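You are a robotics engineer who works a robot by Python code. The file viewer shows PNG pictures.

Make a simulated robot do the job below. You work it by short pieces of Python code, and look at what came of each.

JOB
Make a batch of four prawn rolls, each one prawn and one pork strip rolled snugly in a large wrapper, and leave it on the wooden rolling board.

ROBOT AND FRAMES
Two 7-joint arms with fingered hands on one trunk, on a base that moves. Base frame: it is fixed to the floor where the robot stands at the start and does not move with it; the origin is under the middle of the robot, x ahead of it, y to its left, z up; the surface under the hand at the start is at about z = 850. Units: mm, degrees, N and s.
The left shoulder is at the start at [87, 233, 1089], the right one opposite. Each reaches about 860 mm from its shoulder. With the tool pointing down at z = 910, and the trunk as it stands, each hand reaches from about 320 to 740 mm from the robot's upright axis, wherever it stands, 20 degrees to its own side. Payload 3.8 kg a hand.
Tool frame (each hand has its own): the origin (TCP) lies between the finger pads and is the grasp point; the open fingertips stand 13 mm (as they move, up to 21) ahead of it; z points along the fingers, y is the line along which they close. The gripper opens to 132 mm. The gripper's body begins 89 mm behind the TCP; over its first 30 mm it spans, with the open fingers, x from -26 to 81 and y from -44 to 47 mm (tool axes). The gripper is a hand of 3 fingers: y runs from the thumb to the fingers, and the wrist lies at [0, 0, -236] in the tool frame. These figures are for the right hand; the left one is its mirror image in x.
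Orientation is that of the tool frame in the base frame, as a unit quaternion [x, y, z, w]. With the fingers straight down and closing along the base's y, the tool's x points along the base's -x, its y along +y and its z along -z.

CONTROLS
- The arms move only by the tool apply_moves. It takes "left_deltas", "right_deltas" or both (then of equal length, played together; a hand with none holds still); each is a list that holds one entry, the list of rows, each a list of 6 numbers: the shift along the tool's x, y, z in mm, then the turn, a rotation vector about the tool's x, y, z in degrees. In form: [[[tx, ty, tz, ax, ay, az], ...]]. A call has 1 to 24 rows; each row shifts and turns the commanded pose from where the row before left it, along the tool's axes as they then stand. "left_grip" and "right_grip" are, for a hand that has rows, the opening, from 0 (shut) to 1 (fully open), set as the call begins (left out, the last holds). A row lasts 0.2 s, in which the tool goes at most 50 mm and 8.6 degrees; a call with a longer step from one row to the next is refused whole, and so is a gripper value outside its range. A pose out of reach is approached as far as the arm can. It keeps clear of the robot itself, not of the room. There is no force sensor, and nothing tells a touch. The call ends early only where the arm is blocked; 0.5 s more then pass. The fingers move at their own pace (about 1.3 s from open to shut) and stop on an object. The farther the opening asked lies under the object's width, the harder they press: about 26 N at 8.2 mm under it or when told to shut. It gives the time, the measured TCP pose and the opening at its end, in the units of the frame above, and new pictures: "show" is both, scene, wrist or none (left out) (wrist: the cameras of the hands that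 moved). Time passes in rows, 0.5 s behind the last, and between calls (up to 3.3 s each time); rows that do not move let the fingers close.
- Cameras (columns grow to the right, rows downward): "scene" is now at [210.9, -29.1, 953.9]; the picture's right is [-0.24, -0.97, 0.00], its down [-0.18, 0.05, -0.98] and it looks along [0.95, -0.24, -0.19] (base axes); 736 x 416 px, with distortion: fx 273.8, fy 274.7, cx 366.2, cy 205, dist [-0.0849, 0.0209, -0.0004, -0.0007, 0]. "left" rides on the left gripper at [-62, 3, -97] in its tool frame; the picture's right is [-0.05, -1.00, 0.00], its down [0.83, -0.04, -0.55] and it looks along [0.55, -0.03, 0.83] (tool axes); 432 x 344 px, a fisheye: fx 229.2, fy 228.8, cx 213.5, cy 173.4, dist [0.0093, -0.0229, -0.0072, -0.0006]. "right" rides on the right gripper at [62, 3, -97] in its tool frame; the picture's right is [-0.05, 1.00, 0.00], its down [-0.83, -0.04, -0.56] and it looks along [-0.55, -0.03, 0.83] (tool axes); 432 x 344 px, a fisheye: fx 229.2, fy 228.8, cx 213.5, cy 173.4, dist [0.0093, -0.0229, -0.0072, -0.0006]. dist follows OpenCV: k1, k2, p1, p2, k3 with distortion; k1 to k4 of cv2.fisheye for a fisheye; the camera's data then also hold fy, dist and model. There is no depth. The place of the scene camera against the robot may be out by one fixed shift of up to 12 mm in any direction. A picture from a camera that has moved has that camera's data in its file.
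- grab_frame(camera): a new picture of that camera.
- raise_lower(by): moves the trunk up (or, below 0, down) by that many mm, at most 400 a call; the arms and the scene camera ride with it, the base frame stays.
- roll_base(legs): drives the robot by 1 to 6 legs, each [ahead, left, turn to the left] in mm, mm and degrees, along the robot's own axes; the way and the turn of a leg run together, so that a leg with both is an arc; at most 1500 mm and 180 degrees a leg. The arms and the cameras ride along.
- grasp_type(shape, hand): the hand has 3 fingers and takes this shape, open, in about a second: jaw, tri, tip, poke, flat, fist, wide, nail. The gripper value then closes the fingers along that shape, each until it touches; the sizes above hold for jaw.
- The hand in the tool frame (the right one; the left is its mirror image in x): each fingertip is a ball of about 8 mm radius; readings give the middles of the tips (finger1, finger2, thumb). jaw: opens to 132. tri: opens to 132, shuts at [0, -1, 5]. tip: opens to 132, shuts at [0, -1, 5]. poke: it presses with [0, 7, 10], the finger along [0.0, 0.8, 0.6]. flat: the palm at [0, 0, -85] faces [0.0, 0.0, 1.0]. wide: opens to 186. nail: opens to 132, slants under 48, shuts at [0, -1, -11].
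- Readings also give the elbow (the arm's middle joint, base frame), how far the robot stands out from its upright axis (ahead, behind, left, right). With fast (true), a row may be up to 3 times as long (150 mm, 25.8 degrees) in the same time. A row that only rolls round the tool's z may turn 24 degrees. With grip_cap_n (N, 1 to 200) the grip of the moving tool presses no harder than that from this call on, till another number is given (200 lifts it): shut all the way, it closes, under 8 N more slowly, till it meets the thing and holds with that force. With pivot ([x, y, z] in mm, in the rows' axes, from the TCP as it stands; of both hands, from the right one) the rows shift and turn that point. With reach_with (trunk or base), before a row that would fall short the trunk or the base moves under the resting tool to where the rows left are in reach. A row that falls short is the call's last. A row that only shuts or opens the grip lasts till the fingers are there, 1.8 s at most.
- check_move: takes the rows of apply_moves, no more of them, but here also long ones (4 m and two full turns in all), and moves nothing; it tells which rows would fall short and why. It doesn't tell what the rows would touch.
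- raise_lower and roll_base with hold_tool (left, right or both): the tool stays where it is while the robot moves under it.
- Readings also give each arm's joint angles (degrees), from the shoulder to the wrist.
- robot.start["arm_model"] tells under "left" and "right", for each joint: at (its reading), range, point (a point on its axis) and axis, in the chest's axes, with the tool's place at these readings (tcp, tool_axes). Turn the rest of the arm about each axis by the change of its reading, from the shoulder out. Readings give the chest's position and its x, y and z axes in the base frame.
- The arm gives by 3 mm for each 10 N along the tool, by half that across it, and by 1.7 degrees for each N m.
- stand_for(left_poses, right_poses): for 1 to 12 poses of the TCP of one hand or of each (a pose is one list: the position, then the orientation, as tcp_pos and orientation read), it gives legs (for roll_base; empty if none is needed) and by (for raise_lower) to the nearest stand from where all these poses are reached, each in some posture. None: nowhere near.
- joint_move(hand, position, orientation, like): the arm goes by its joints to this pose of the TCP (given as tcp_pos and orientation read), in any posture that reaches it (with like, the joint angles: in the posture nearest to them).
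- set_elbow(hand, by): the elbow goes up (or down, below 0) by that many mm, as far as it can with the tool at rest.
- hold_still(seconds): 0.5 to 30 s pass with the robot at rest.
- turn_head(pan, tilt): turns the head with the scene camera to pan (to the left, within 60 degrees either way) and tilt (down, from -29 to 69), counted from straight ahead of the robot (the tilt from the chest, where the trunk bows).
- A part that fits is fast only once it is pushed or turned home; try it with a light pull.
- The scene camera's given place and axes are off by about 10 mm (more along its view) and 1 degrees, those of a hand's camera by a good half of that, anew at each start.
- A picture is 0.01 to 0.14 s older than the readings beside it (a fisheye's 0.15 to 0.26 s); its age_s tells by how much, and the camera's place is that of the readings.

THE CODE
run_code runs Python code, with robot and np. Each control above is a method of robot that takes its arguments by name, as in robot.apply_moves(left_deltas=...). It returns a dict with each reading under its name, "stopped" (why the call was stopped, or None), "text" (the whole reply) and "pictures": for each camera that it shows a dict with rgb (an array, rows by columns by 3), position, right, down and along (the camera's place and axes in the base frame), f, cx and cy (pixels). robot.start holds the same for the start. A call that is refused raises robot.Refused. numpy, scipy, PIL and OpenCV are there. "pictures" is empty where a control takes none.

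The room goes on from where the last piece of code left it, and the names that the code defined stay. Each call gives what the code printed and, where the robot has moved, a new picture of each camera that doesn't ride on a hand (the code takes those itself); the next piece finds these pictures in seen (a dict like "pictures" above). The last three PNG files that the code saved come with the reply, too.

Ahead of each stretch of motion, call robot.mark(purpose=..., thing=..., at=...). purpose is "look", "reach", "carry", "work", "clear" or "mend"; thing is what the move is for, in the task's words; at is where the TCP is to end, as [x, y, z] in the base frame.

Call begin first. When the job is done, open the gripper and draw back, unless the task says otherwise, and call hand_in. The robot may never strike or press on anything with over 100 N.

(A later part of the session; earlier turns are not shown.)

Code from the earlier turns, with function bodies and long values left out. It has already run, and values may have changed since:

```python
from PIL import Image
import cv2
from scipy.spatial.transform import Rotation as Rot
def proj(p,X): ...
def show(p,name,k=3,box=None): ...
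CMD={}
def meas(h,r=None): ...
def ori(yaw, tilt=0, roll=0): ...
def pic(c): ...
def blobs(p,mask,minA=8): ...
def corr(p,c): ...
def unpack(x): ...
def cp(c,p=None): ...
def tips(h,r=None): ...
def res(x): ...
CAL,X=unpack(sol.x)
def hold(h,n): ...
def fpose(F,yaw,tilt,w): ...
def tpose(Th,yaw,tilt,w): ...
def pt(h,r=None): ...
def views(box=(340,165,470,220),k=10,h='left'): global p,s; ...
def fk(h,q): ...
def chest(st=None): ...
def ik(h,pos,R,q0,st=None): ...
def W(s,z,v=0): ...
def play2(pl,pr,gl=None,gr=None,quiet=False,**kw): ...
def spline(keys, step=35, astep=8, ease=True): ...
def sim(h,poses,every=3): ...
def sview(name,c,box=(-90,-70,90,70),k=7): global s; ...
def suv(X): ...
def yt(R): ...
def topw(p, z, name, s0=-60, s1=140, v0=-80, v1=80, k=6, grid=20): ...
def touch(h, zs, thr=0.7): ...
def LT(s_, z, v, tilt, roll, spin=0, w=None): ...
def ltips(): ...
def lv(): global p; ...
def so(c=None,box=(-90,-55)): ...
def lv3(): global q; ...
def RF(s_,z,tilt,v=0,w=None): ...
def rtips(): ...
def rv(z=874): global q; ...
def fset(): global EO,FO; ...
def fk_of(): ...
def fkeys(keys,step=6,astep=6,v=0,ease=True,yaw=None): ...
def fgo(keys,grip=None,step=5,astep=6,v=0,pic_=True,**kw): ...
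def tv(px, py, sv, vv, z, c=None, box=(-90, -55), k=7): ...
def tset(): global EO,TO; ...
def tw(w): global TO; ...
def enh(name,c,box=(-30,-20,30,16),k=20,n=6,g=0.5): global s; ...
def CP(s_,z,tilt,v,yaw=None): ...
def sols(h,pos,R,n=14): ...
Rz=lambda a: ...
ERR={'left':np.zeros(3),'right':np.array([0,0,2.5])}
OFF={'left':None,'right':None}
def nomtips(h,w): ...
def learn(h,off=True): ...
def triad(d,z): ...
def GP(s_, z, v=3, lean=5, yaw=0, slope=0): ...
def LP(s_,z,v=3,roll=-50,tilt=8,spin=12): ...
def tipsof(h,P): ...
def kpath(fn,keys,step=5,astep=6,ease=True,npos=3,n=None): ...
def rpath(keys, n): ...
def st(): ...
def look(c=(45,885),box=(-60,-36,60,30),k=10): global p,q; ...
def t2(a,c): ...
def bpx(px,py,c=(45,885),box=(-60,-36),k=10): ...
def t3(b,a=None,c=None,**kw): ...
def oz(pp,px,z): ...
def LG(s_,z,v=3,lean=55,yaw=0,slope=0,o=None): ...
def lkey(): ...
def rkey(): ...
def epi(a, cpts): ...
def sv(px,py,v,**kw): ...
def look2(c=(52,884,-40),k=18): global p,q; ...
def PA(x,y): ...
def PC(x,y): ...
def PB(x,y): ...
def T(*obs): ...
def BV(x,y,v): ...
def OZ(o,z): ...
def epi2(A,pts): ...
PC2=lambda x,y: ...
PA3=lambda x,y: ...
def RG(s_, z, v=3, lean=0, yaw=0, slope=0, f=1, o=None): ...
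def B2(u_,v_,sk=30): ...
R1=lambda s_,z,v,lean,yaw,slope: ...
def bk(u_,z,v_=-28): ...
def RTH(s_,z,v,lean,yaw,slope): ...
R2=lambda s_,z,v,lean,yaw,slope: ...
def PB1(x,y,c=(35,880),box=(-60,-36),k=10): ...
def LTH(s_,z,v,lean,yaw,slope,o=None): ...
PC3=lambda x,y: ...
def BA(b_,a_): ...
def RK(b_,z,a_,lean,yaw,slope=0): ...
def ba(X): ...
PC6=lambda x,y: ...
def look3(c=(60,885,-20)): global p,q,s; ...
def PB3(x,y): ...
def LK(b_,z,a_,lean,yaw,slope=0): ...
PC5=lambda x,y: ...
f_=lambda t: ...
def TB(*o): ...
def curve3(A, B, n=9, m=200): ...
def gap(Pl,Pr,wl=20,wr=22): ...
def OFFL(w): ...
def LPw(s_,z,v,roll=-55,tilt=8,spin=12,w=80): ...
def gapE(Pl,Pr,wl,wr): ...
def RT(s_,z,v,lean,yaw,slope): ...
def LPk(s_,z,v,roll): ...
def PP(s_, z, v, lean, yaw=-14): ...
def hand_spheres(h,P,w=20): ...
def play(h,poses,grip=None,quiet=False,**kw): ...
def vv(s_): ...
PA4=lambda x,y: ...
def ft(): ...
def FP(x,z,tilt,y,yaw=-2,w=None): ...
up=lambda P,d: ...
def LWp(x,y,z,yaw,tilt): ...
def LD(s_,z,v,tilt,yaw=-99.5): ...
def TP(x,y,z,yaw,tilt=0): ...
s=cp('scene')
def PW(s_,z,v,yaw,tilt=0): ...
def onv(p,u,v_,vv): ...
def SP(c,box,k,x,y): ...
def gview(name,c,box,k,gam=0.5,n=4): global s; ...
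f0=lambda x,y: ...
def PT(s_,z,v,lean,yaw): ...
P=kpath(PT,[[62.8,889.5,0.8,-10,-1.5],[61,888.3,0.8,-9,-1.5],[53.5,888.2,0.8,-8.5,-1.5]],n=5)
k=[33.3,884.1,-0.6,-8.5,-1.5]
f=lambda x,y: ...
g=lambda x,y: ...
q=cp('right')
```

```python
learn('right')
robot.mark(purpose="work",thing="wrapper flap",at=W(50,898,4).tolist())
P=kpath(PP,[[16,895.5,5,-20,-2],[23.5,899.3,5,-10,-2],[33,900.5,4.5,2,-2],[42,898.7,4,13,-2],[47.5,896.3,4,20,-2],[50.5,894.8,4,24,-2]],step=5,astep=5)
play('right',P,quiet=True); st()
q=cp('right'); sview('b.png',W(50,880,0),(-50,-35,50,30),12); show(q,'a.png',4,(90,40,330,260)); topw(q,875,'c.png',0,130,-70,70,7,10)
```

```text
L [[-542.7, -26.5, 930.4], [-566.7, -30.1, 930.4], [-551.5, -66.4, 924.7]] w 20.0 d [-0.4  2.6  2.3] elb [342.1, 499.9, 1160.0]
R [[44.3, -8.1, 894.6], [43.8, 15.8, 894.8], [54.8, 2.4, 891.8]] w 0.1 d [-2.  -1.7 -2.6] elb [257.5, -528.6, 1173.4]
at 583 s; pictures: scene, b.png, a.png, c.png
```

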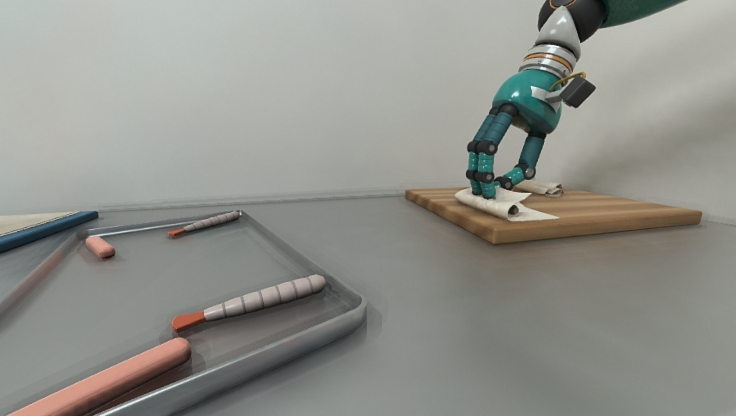

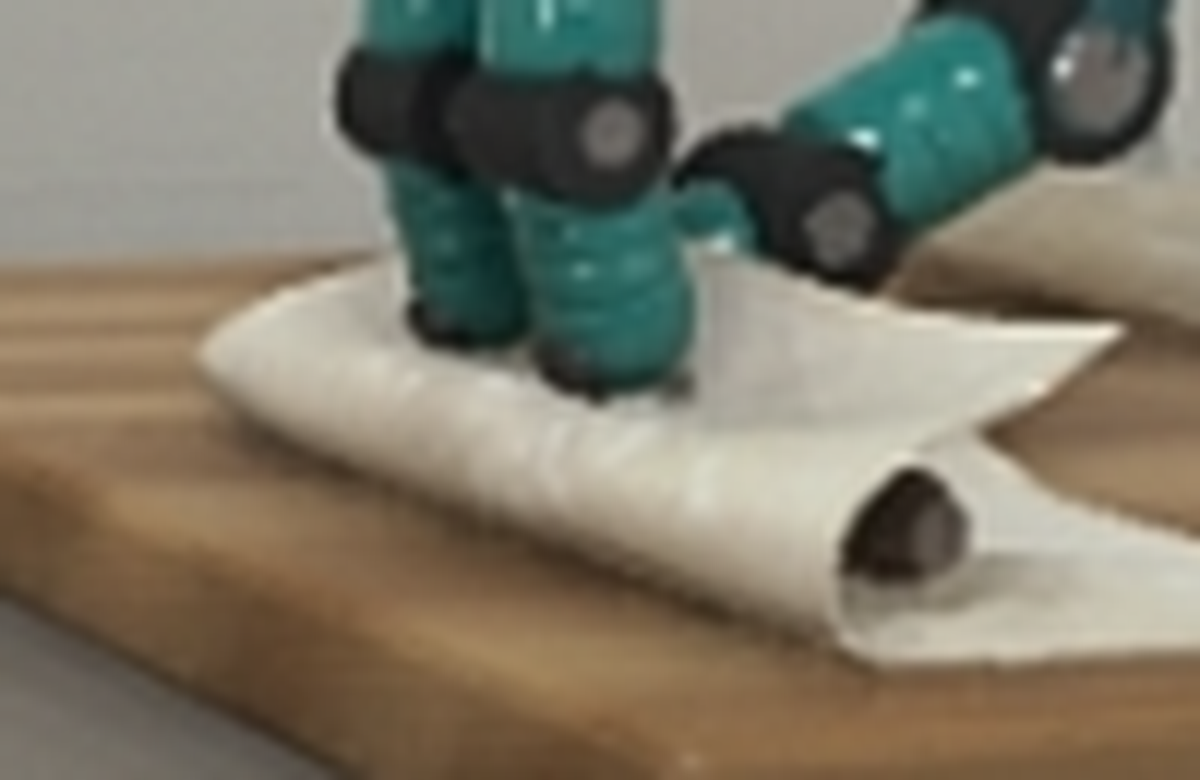

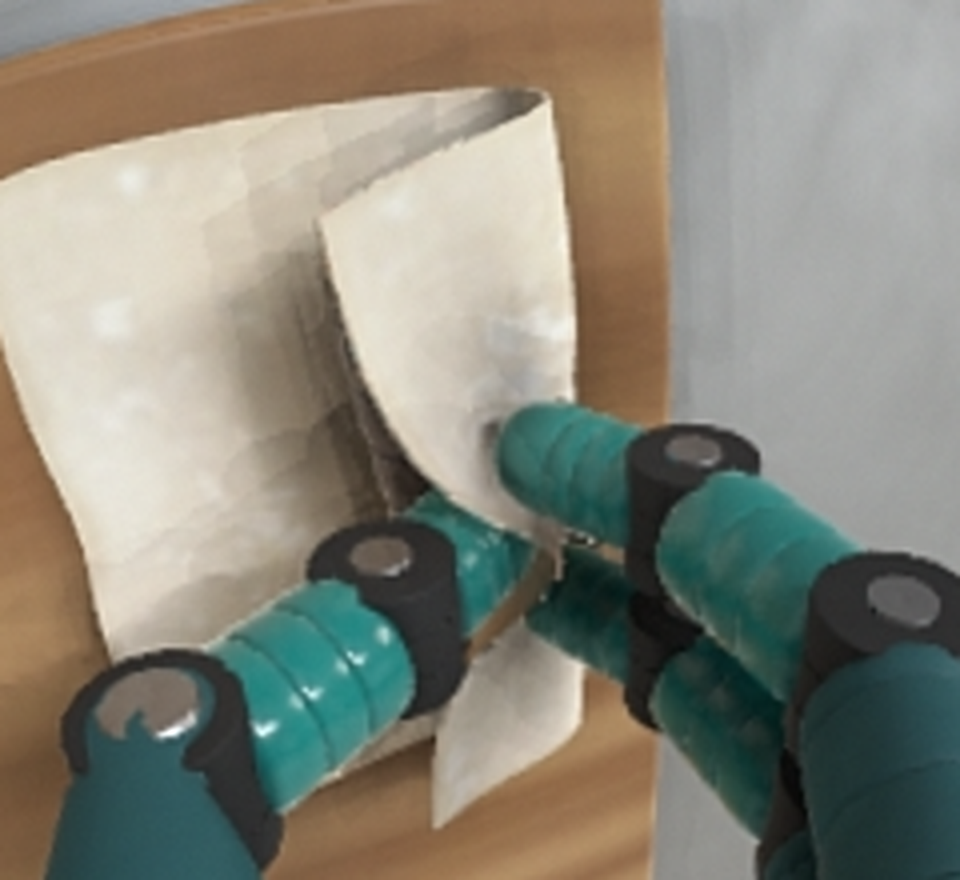

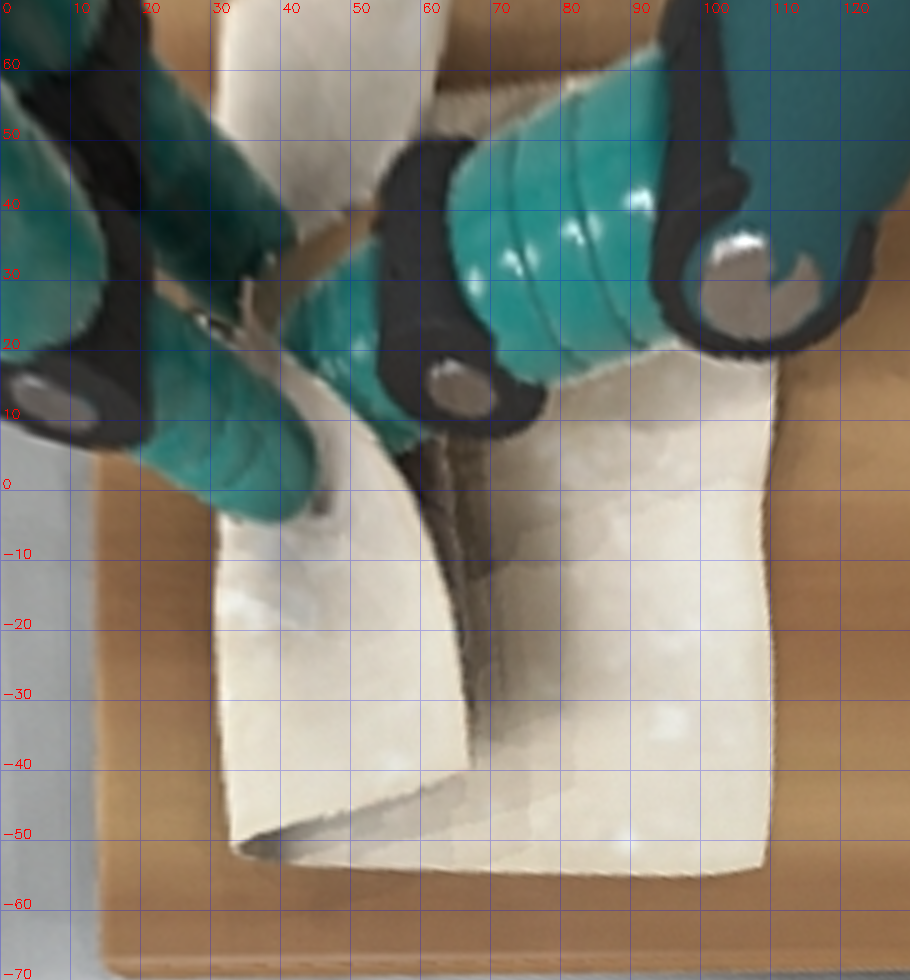

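```python
learn('right',False)
robot.mark(purpose="mend",thing="prawn under the flap",at=W(44,897,3).tolist())
P=kpath(PP,[[49.6,893.6,3.2,24,-2],[46,893.2,3.2,24,-2],[43.5,893.4,3.2,24,-2]],n=3)
print(tipsof('right',PP(49.6,893.6,3.2,24,-2)))
play('right',P,quiet=True); st()
q=cp('right'); sview('b.png',W(50,880,0),(-50,-35,50,30),12); show(q,'a.png',4,(90,40,330,260)); topw(q,875,'c.png',0,130,-70,70,7,10)
```

```text
[[43.4, -8.2, 893.2], [43.2, 15.5, 894.2], [55.4, 2.7, 888.8]]
L [[-542.4, -26.5, 930.4], [-566.4, -30.0, 930.4], [-551.2, -66.3, 924.7]] w 20.0 d [-0.4  2.9  2.3] elb [342.1, 499.9, 1160.0]
R [[39.7, -7.6, 895.7], [39.3, 16.3, 895.9], [50.3, 2.9, 892.9]] w 0.1 d [-2.4  0.6 -4.4] elb [257.9, -526.7, 1174.4]
at 584 s; pictures: scene, b.png, a.png, c.png
```

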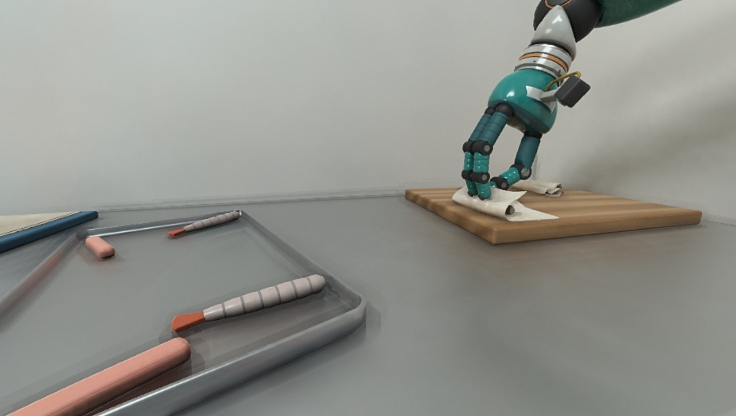

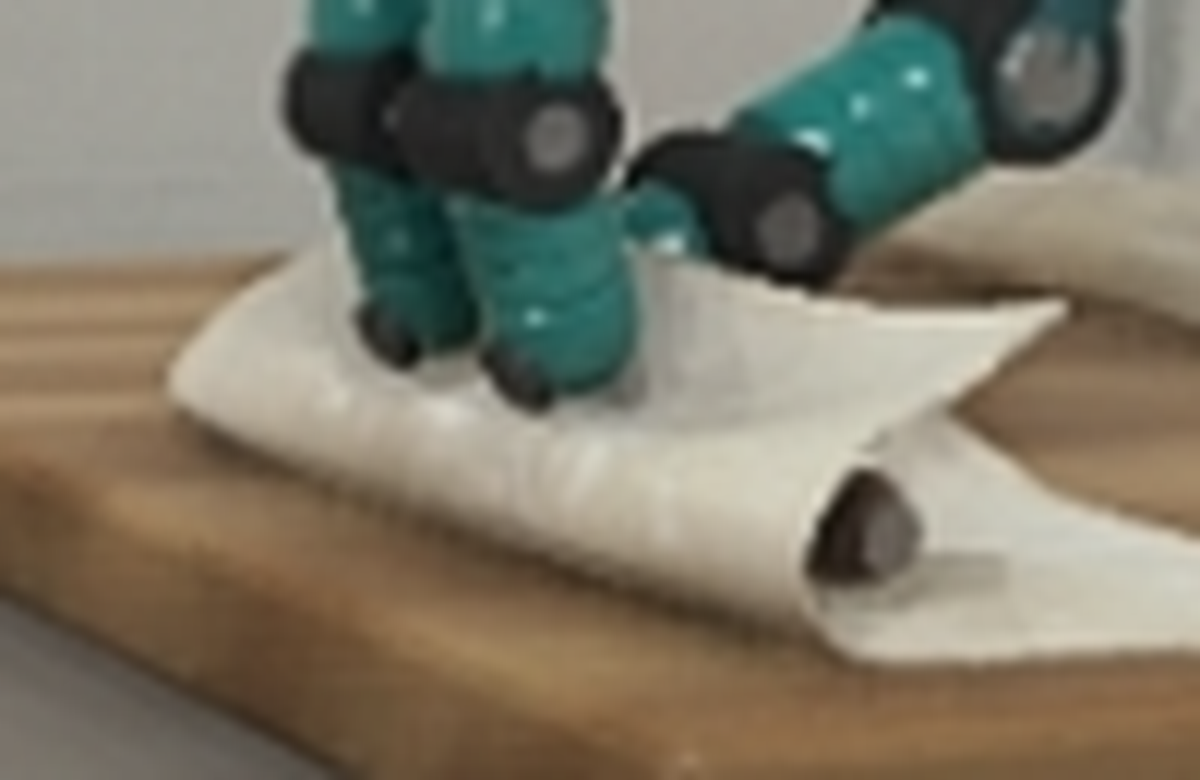

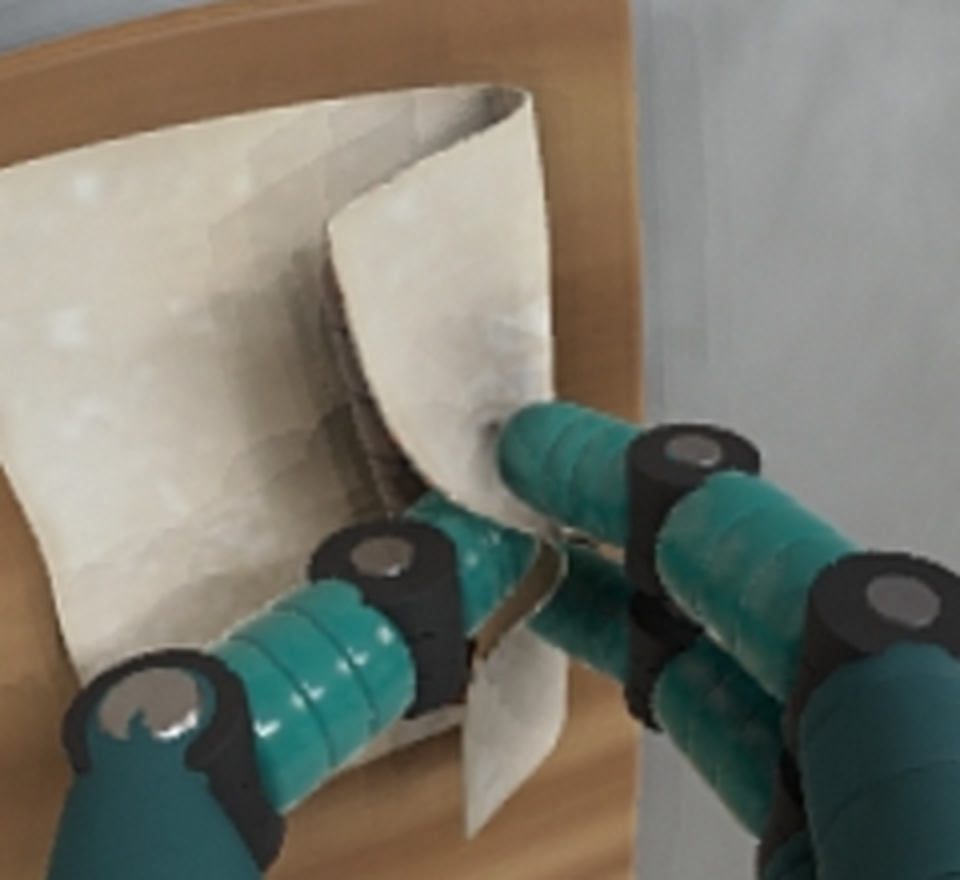

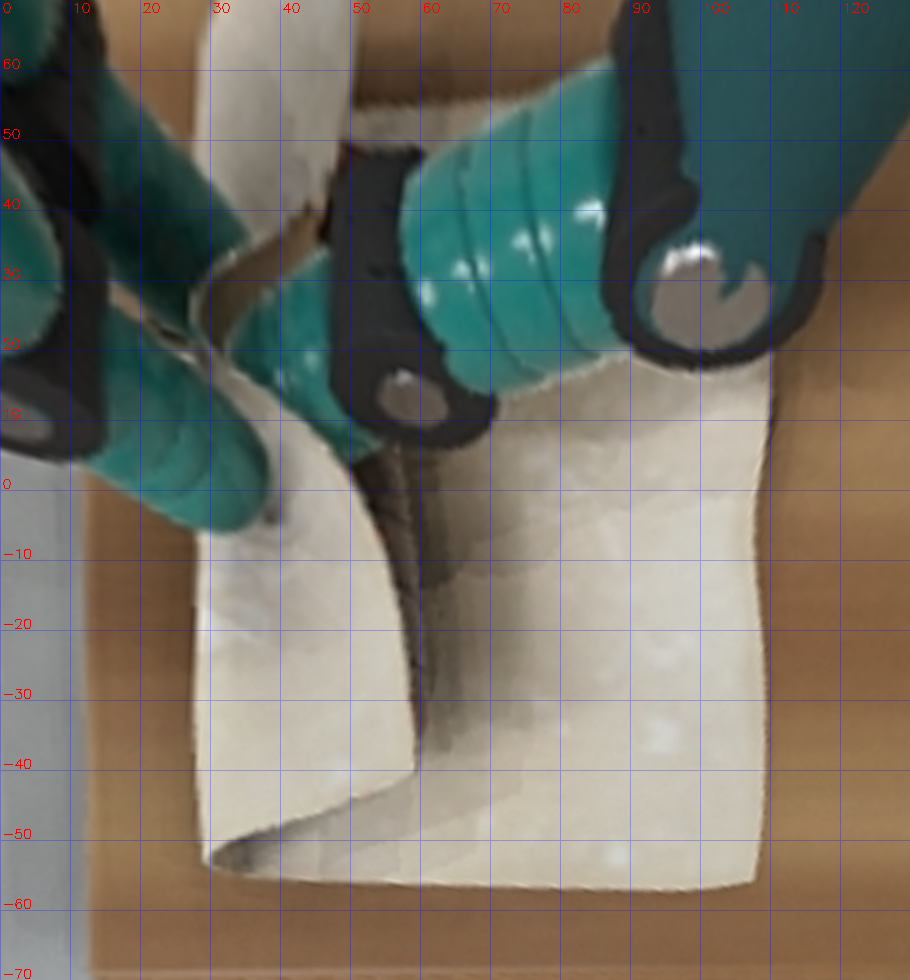

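```python
ERR['right']=np.array([-2.0,-1.0,-2.0])
robot.mark(purpose="work",thing="wrapper flap",at=W(53,901,3).tolist())
P=kpath(PP,[[44.3,893,3.2,24,-2],[44.5,897.5,3.2,22.5,-2],[48,898.8,3.2,21,-2],[52.5,898.3,3.2,20,-2]],n=5)
play('right',P,quiet=True); st(); sview('a.png',W(50,880,0),(-50,-35,50,30),12)
robot.mark(purpose="clear",thing="wrapper flap",at=W(63,900,3).tolist())
P=kpath(PP,[[52.5,898.3,3.2,20,-2],[58,897.5,3.2,17,-2],[65,896,3.2,12,-2]],n=3)
play('right',P,grip=14/132,grip_cap_n=200,quiet=True); st()
q=cp('right'); sview('b.png',W(50,880,0),(-50,-35,50,30),12); topw(q,878,'c.png',0,130,-70,70,7,10)
```

```text
L [[-542.4, -26.5, 930.5], [-566.4, -30.0, 930.5], [-551.2, -66.3, 924.8]] w 20.0 d [-0.4  2.9  2.2] elb [342.1, 499.9, 1160.0]
R [[46.5, -8.3, 898.2], [46.1, 15.5, 898.2], [57.0, 3.0, 894.1]] w 0.1 d [-2.  -1.  -1.7] elb [263.6, -519.6, 1180.1]
L [[-542.4, -26.4, 930.5], [-566.4, -29.9, 930.5], [-551.3, -66.2, 924.8]] w 20.0 d [-0.5  2.9  2.2] elb [342.1, 499.9, 1160.0]
R [[50.5, -9.3, 897.9], [50.9, 14.7, 898.1], [80.4, 1.0, 892.2]] w 15.4 d [-0.7 -0.5 -1.1] elb [272.7, -514.8, 1189.1]
at 586 s; pictures: scene, a.png, b.png, c.png
```

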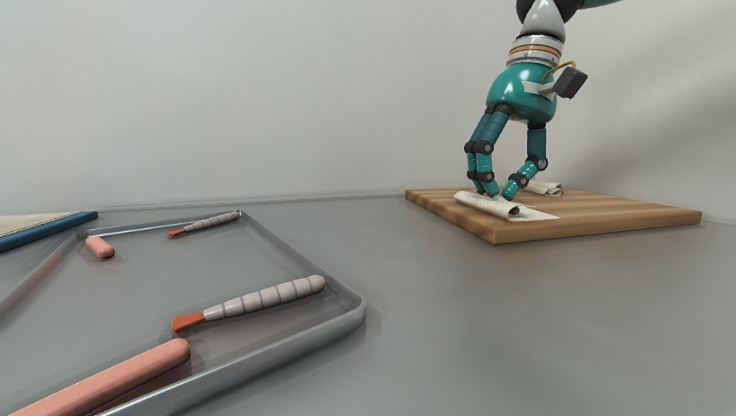

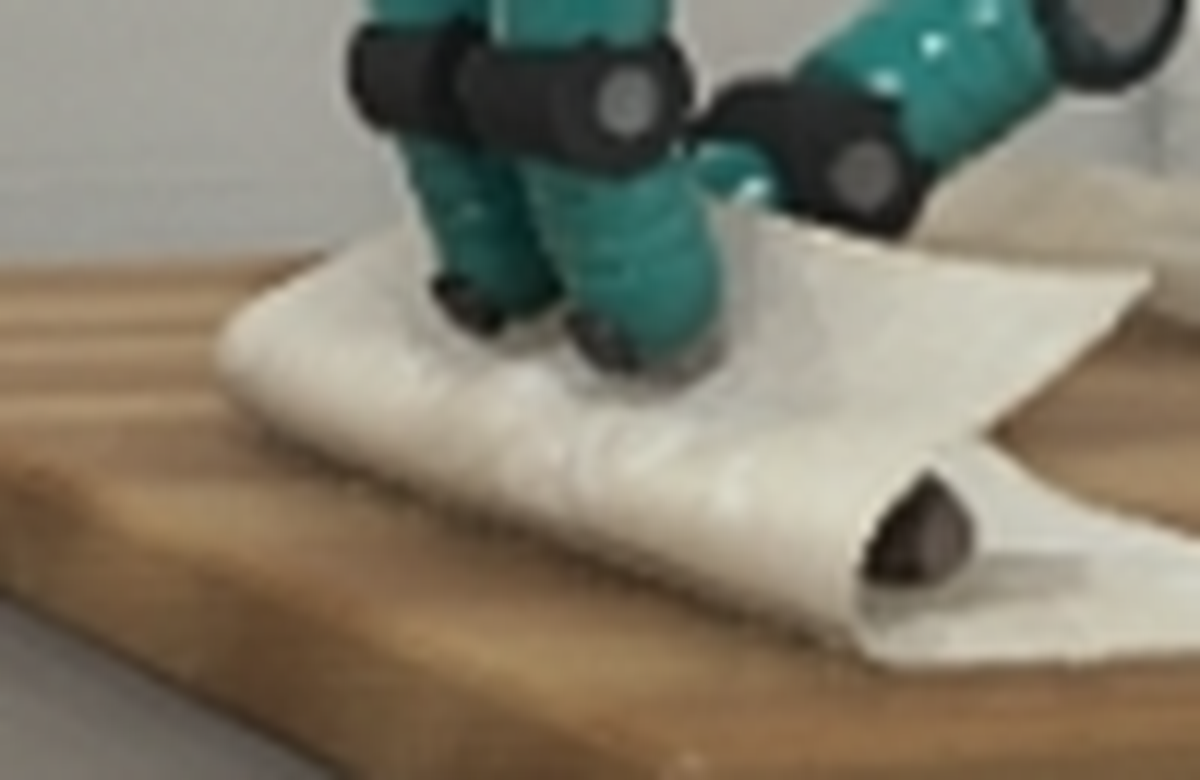

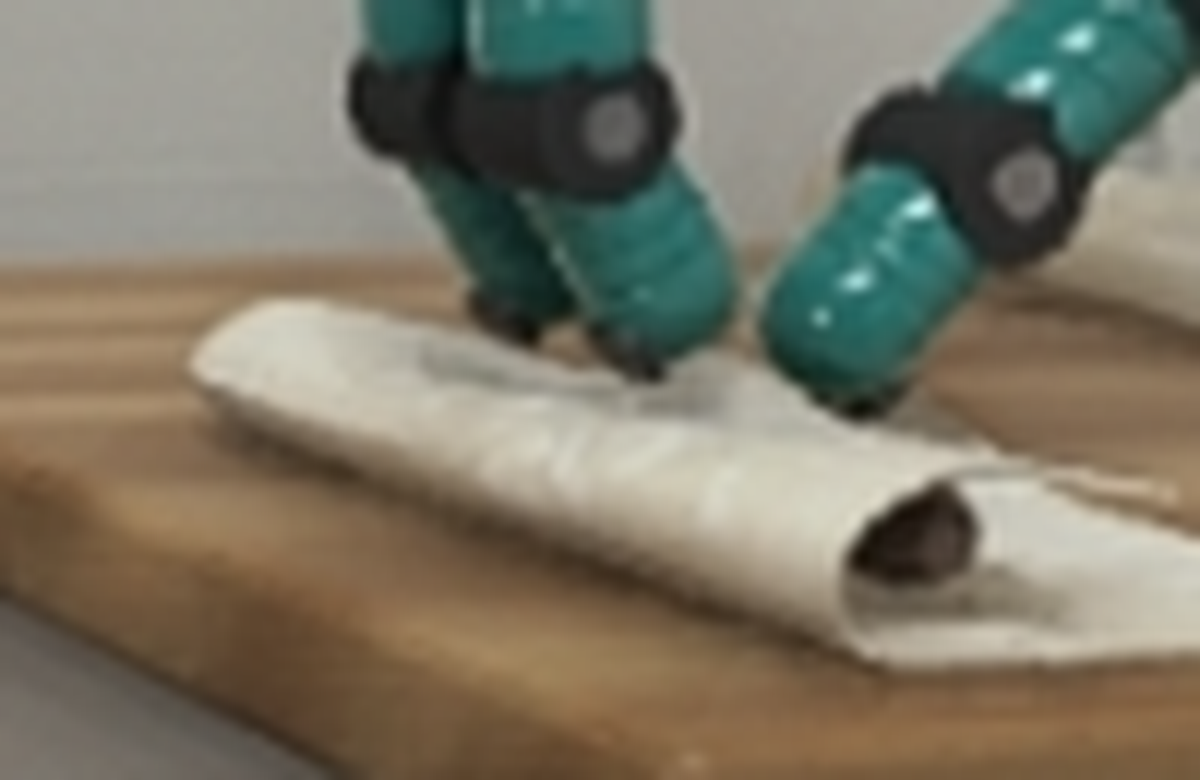

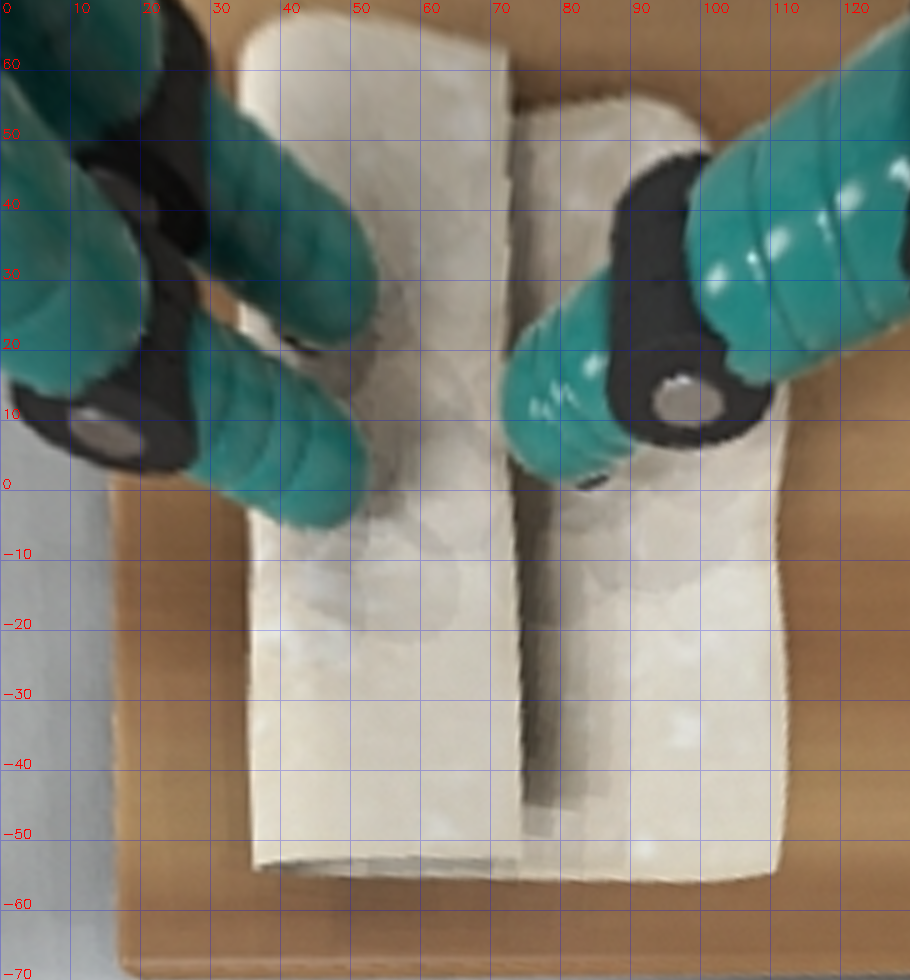

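```python
learn('right',False)
def PQ(s_,z,v,lean,yaw):   # general: yaw = base heading of thumb->fingers
    return PW(s_,z,v,yaw,lean)
def roll_rows(h,deg,maxstep=23):
    n=int(np.ceil(abs(deg)/maxstep))+1; w=np.ones(n); w[0]=w[-1]=0.5; a=np.cumsum(w)/w.sum()*deg
    p0,R0=CMD[h]; return [(p0.copy(),R0*Rot.from_rotvec([0,0,np.radians(x)])) for x in a]
robot.mark(purpose="reach",thing="half-rolled wrapper",at=W(52,886,3).tolist())
P=kpath(PP,[[65.5,895,2,12,-2],[62,903,2.5,7,-1],[54,908,3,0,0]],step=8,astep=7,ease=False)
play('right',P[:1],quiet=True); play('right',P[1:],grip=42/132,quiet=True)
play('right',roll_rows('right',180)); learn('right'); st()
q=cp('right'); sview('b.png',W(50,880,0),(-50,-35,50,30),12); topw(q,878,'c.png',0,130,-70,70,7,10)
```

```text
t=589.9 stopped=None
 right: [ 551.3 -327.6  912.9] cmd-meas [-1.3 -1.9 -1.5] dR 0.5 w=42.1 J=[145.2, 82.6, -121.4, 105.3, 112.4, -72.5, 136.9] elb=[305.2, -481.9, 1226.9]
L [[-542.4, -26.5, 930.4], [-566.4, -30.0, 930.4], [-551.2, -66.3, 924.7]] w 20.0 d [-0.4  2.9  2.3] elb [341.4, 496.4, 1159.9]
R [[81.3, 15.2, 907.6], [80.3, -9.4, 907.3], [22.2, 3.9, 908.5]] w 42.1 d [-1.3 -1.9 -1.5] elb [305.2, -481.9, 1226.9]
at 590 s; pictures: scene, b.png, c.png
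```

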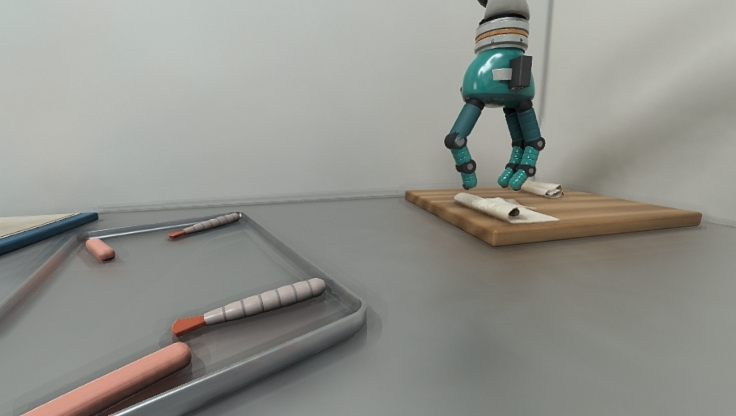

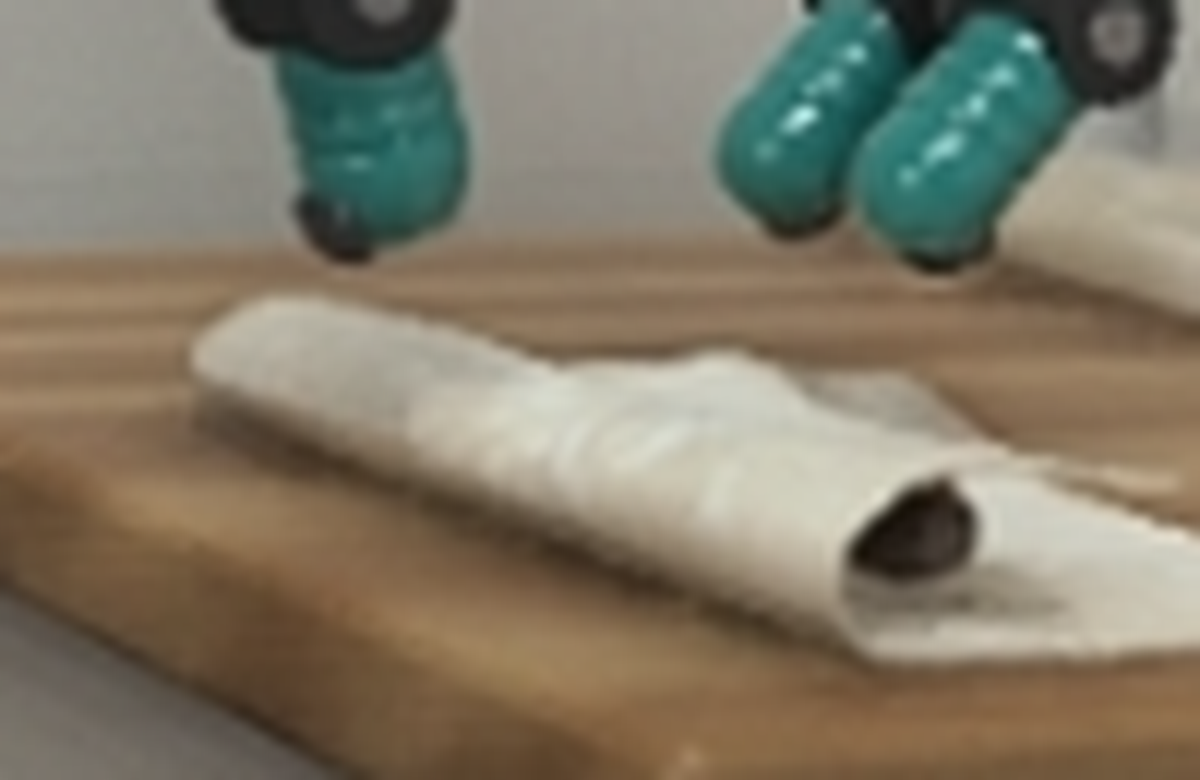

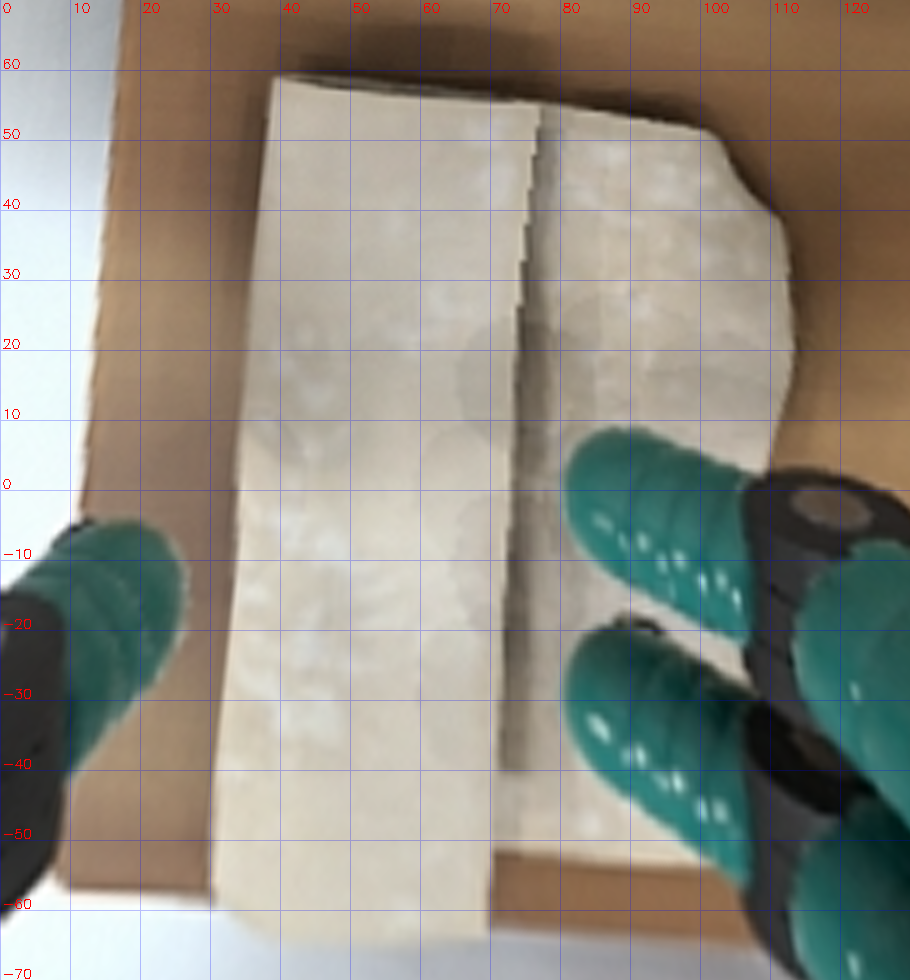

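```python
q=cp('right'); topw(q,880,'c.png',0,130,-70,70,7,10); print(suv(q['position']))
r=robot.grab_frame(camera='right'); print([k for k in r.keys()])
```

```text
[  55.5   73.2 1013.6]
['stopped', 'text', 'taken', 'pictures']
at 590 s; pictures: c.png
```

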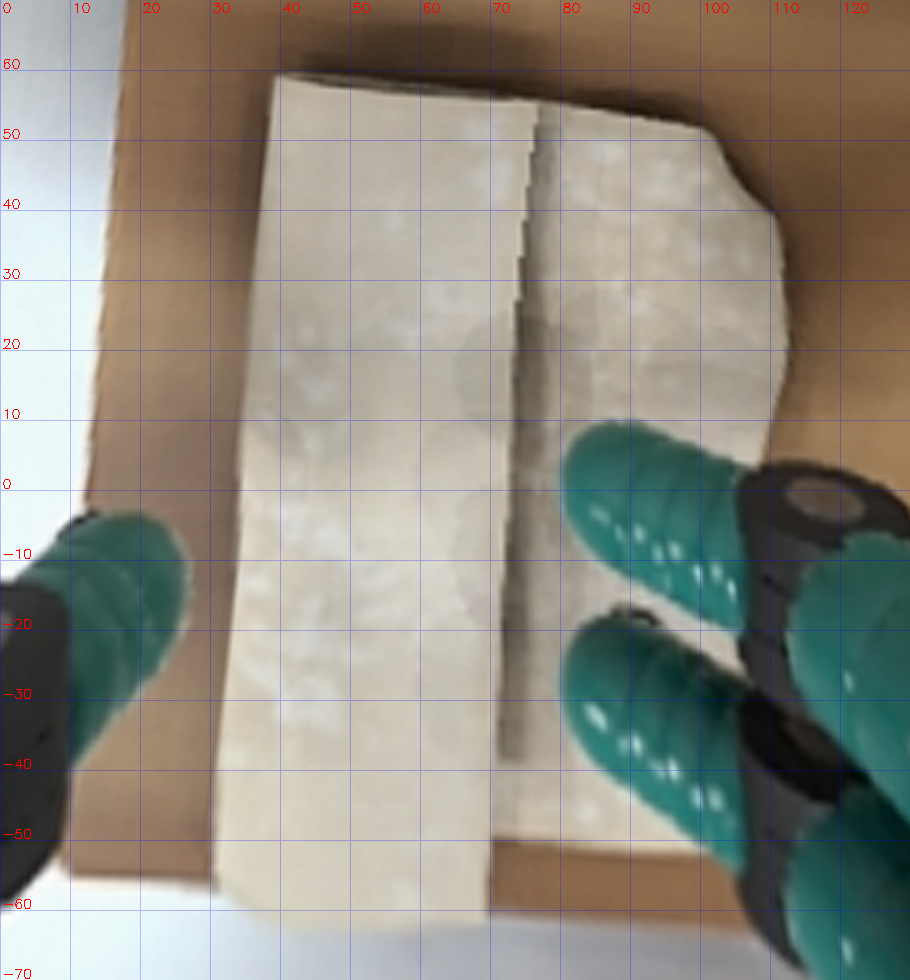

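```python
print(CAL)
raw=pic('right'); topw(raw,868,'a.png',-20,150,-80,200,3,20); topw(corr(raw,CAL['right']),868,'b.png',-20,150,-80,200,3,20); show(raw,'c.png',3)
T_,R_=meas('right'); print(R_.inv().apply(np.array(raw['position'])-T_),R_.inv().apply(raw['right']),R_.inv().apply(raw['along']))
```

```text
{'left': array([-0.3,  5.5, -6.8,  0.6,  1.2, -0.3]), 'right': array([-3. , -4.3, -5.7,  0.4,  0. , -0.5]), 'scene': array([ 8.3, -0. , 17.2, -0.1, -1.2, -0.1, -4. ,  3.6, -0.8])}
[ 62.8   5.2 -98.6] [-0.1  1.   0. ] [-0.6 -0.   0.8]
at 590 s; pictures: a.png, b.png, c.png
```

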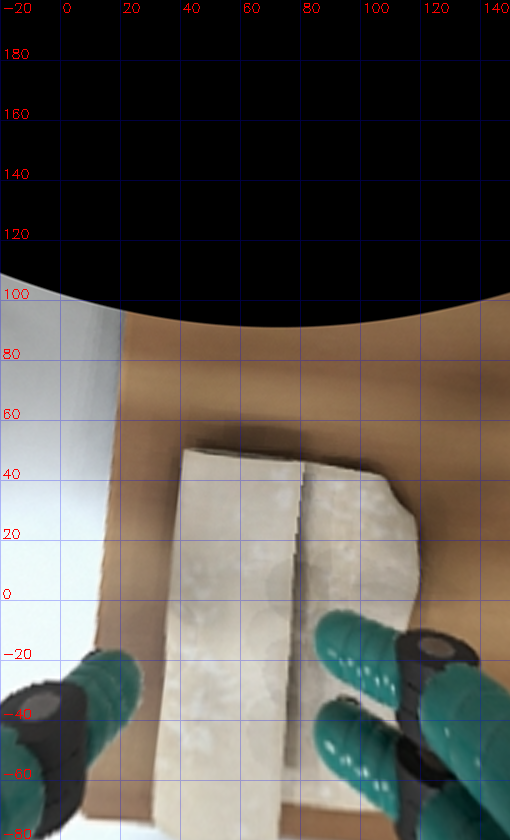

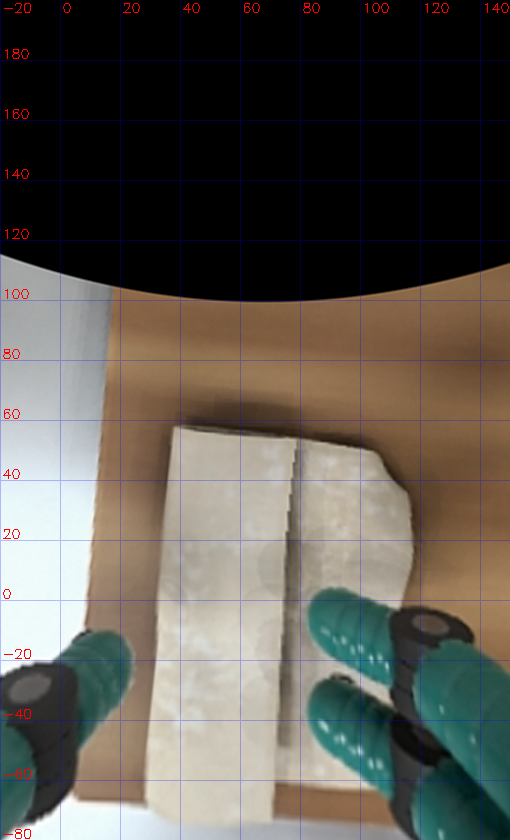

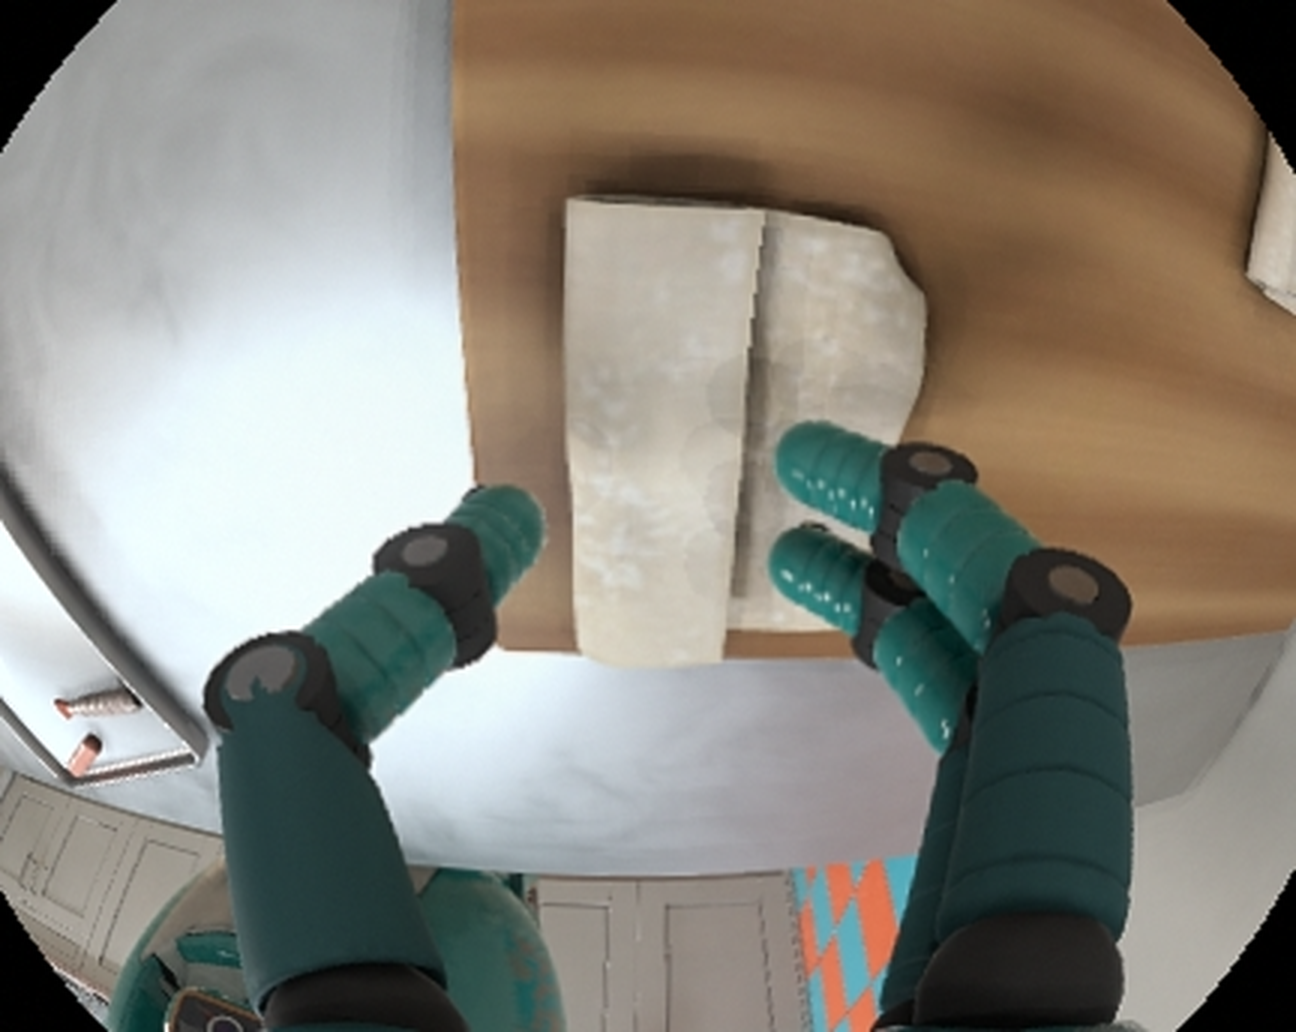

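```python
np.set_printoptions(precision=3,suppress=True)
print(R_.inv().apply(raw['right']),R_.inv().apply(raw['along']),R_.inv().apply(raw['down']),{k:v for k,v in raw.items() if k!='rgb'})
np.set_printoptions(precision=1,suppress=True)
def overlay(name,c,box=(-50,-45,50,20),k=12,pts=None):
    global s
    s=cp('scene'); uv=proj(s,c)[0].astype(int); im=Image.fromarray(s['rgb']).crop((uv[0]+box[0],uv[1]+box[1],uv[0]+box[2],uv[1]+box[3])); im=np.array(im.resize((im.width*k,im.height*k),Image.LANCZOS))
    for X in (tips('right') if pts is None else pts):
        u=(proj(s,X)[0]-uv-np.array(box[:2])+0.5)*k; r=8.3*274/np.linalg.norm(X-s['position'])*k*1.1
        cv2.circle(im,(int(u[0]),int(u[1])),int(r),(255,0,0),1)
    Image.fromarray(im).save(name)
overlay('a.png',W(50,880,0))
```

```text
[-0.052  0.999  0.001] [-0.553 -0.029  0.833] [-0.832 -0.043 -0.553] {'position': array([ 612.4, -343.9, 1011.3]), 'right': array([-0.222, -0.975, -0.004]), 'down': array([-0.811,  0.182,  0.556]), 'along': array([-0.541,  0.127, -0.832]), 'f': 229.2, 'cx': 213.5, 'cy': 173.4, 'fy': 228.8, 'dist': array([ 0.009, -0.023, -0.007, -0.001]), 'model': 'fisheye', 'age_s': 0.217}
at 590 s; pictures: a.png
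```

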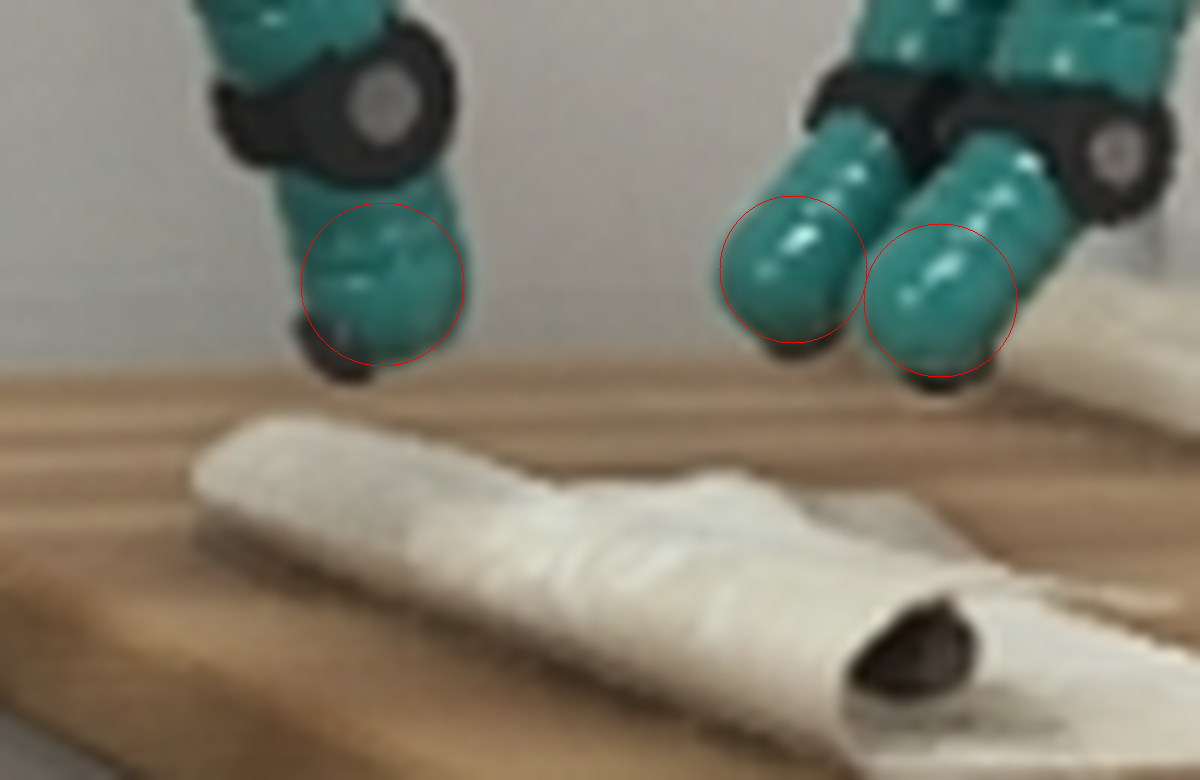

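```python
def PR(s_,z,v,lean,yaw): return PW(s_,z,v,-99.5+yaw,lean)
print(tipsof('right',PR(51.5,908,3.4,0,0)))
P=kpath(PR,[[51.5,908,3.4,0,0],[51.5,895,2.5,0,0.5],[51,881,2,0,0.8]],step=6)
play('right',P,grip=37/132,quiet=True); st()
q=cp('right'); sview('b.png',W(50,880,0),(-50,-35,50,30),12); topw(q,878,'c.png',0,130,-70,70,7,10)
```

```text
[[81.2, 15.4, 907.3], [80.4, -9.2, 907.0], [22.2, 3.8, 908.0]]
L [[-542.3, -26.5, 930.5], [-566.3, -30.0, 930.5], [-551.1, -66.3, 924.8]] w 20.0 d [-0.4  3.   2.2] elb [341.4, 496.4, 1159.9]
R [[79.5, 12.6, 879.3], [80.7, -11.0, 880.0], [25.1, 1.2, 882.9]] w 35.9 d [ 0.1  0.2 -2.1] elb [310.0, -483.8, 1217.1]
at 591 s; pictures: scene, b.png, c.png
```

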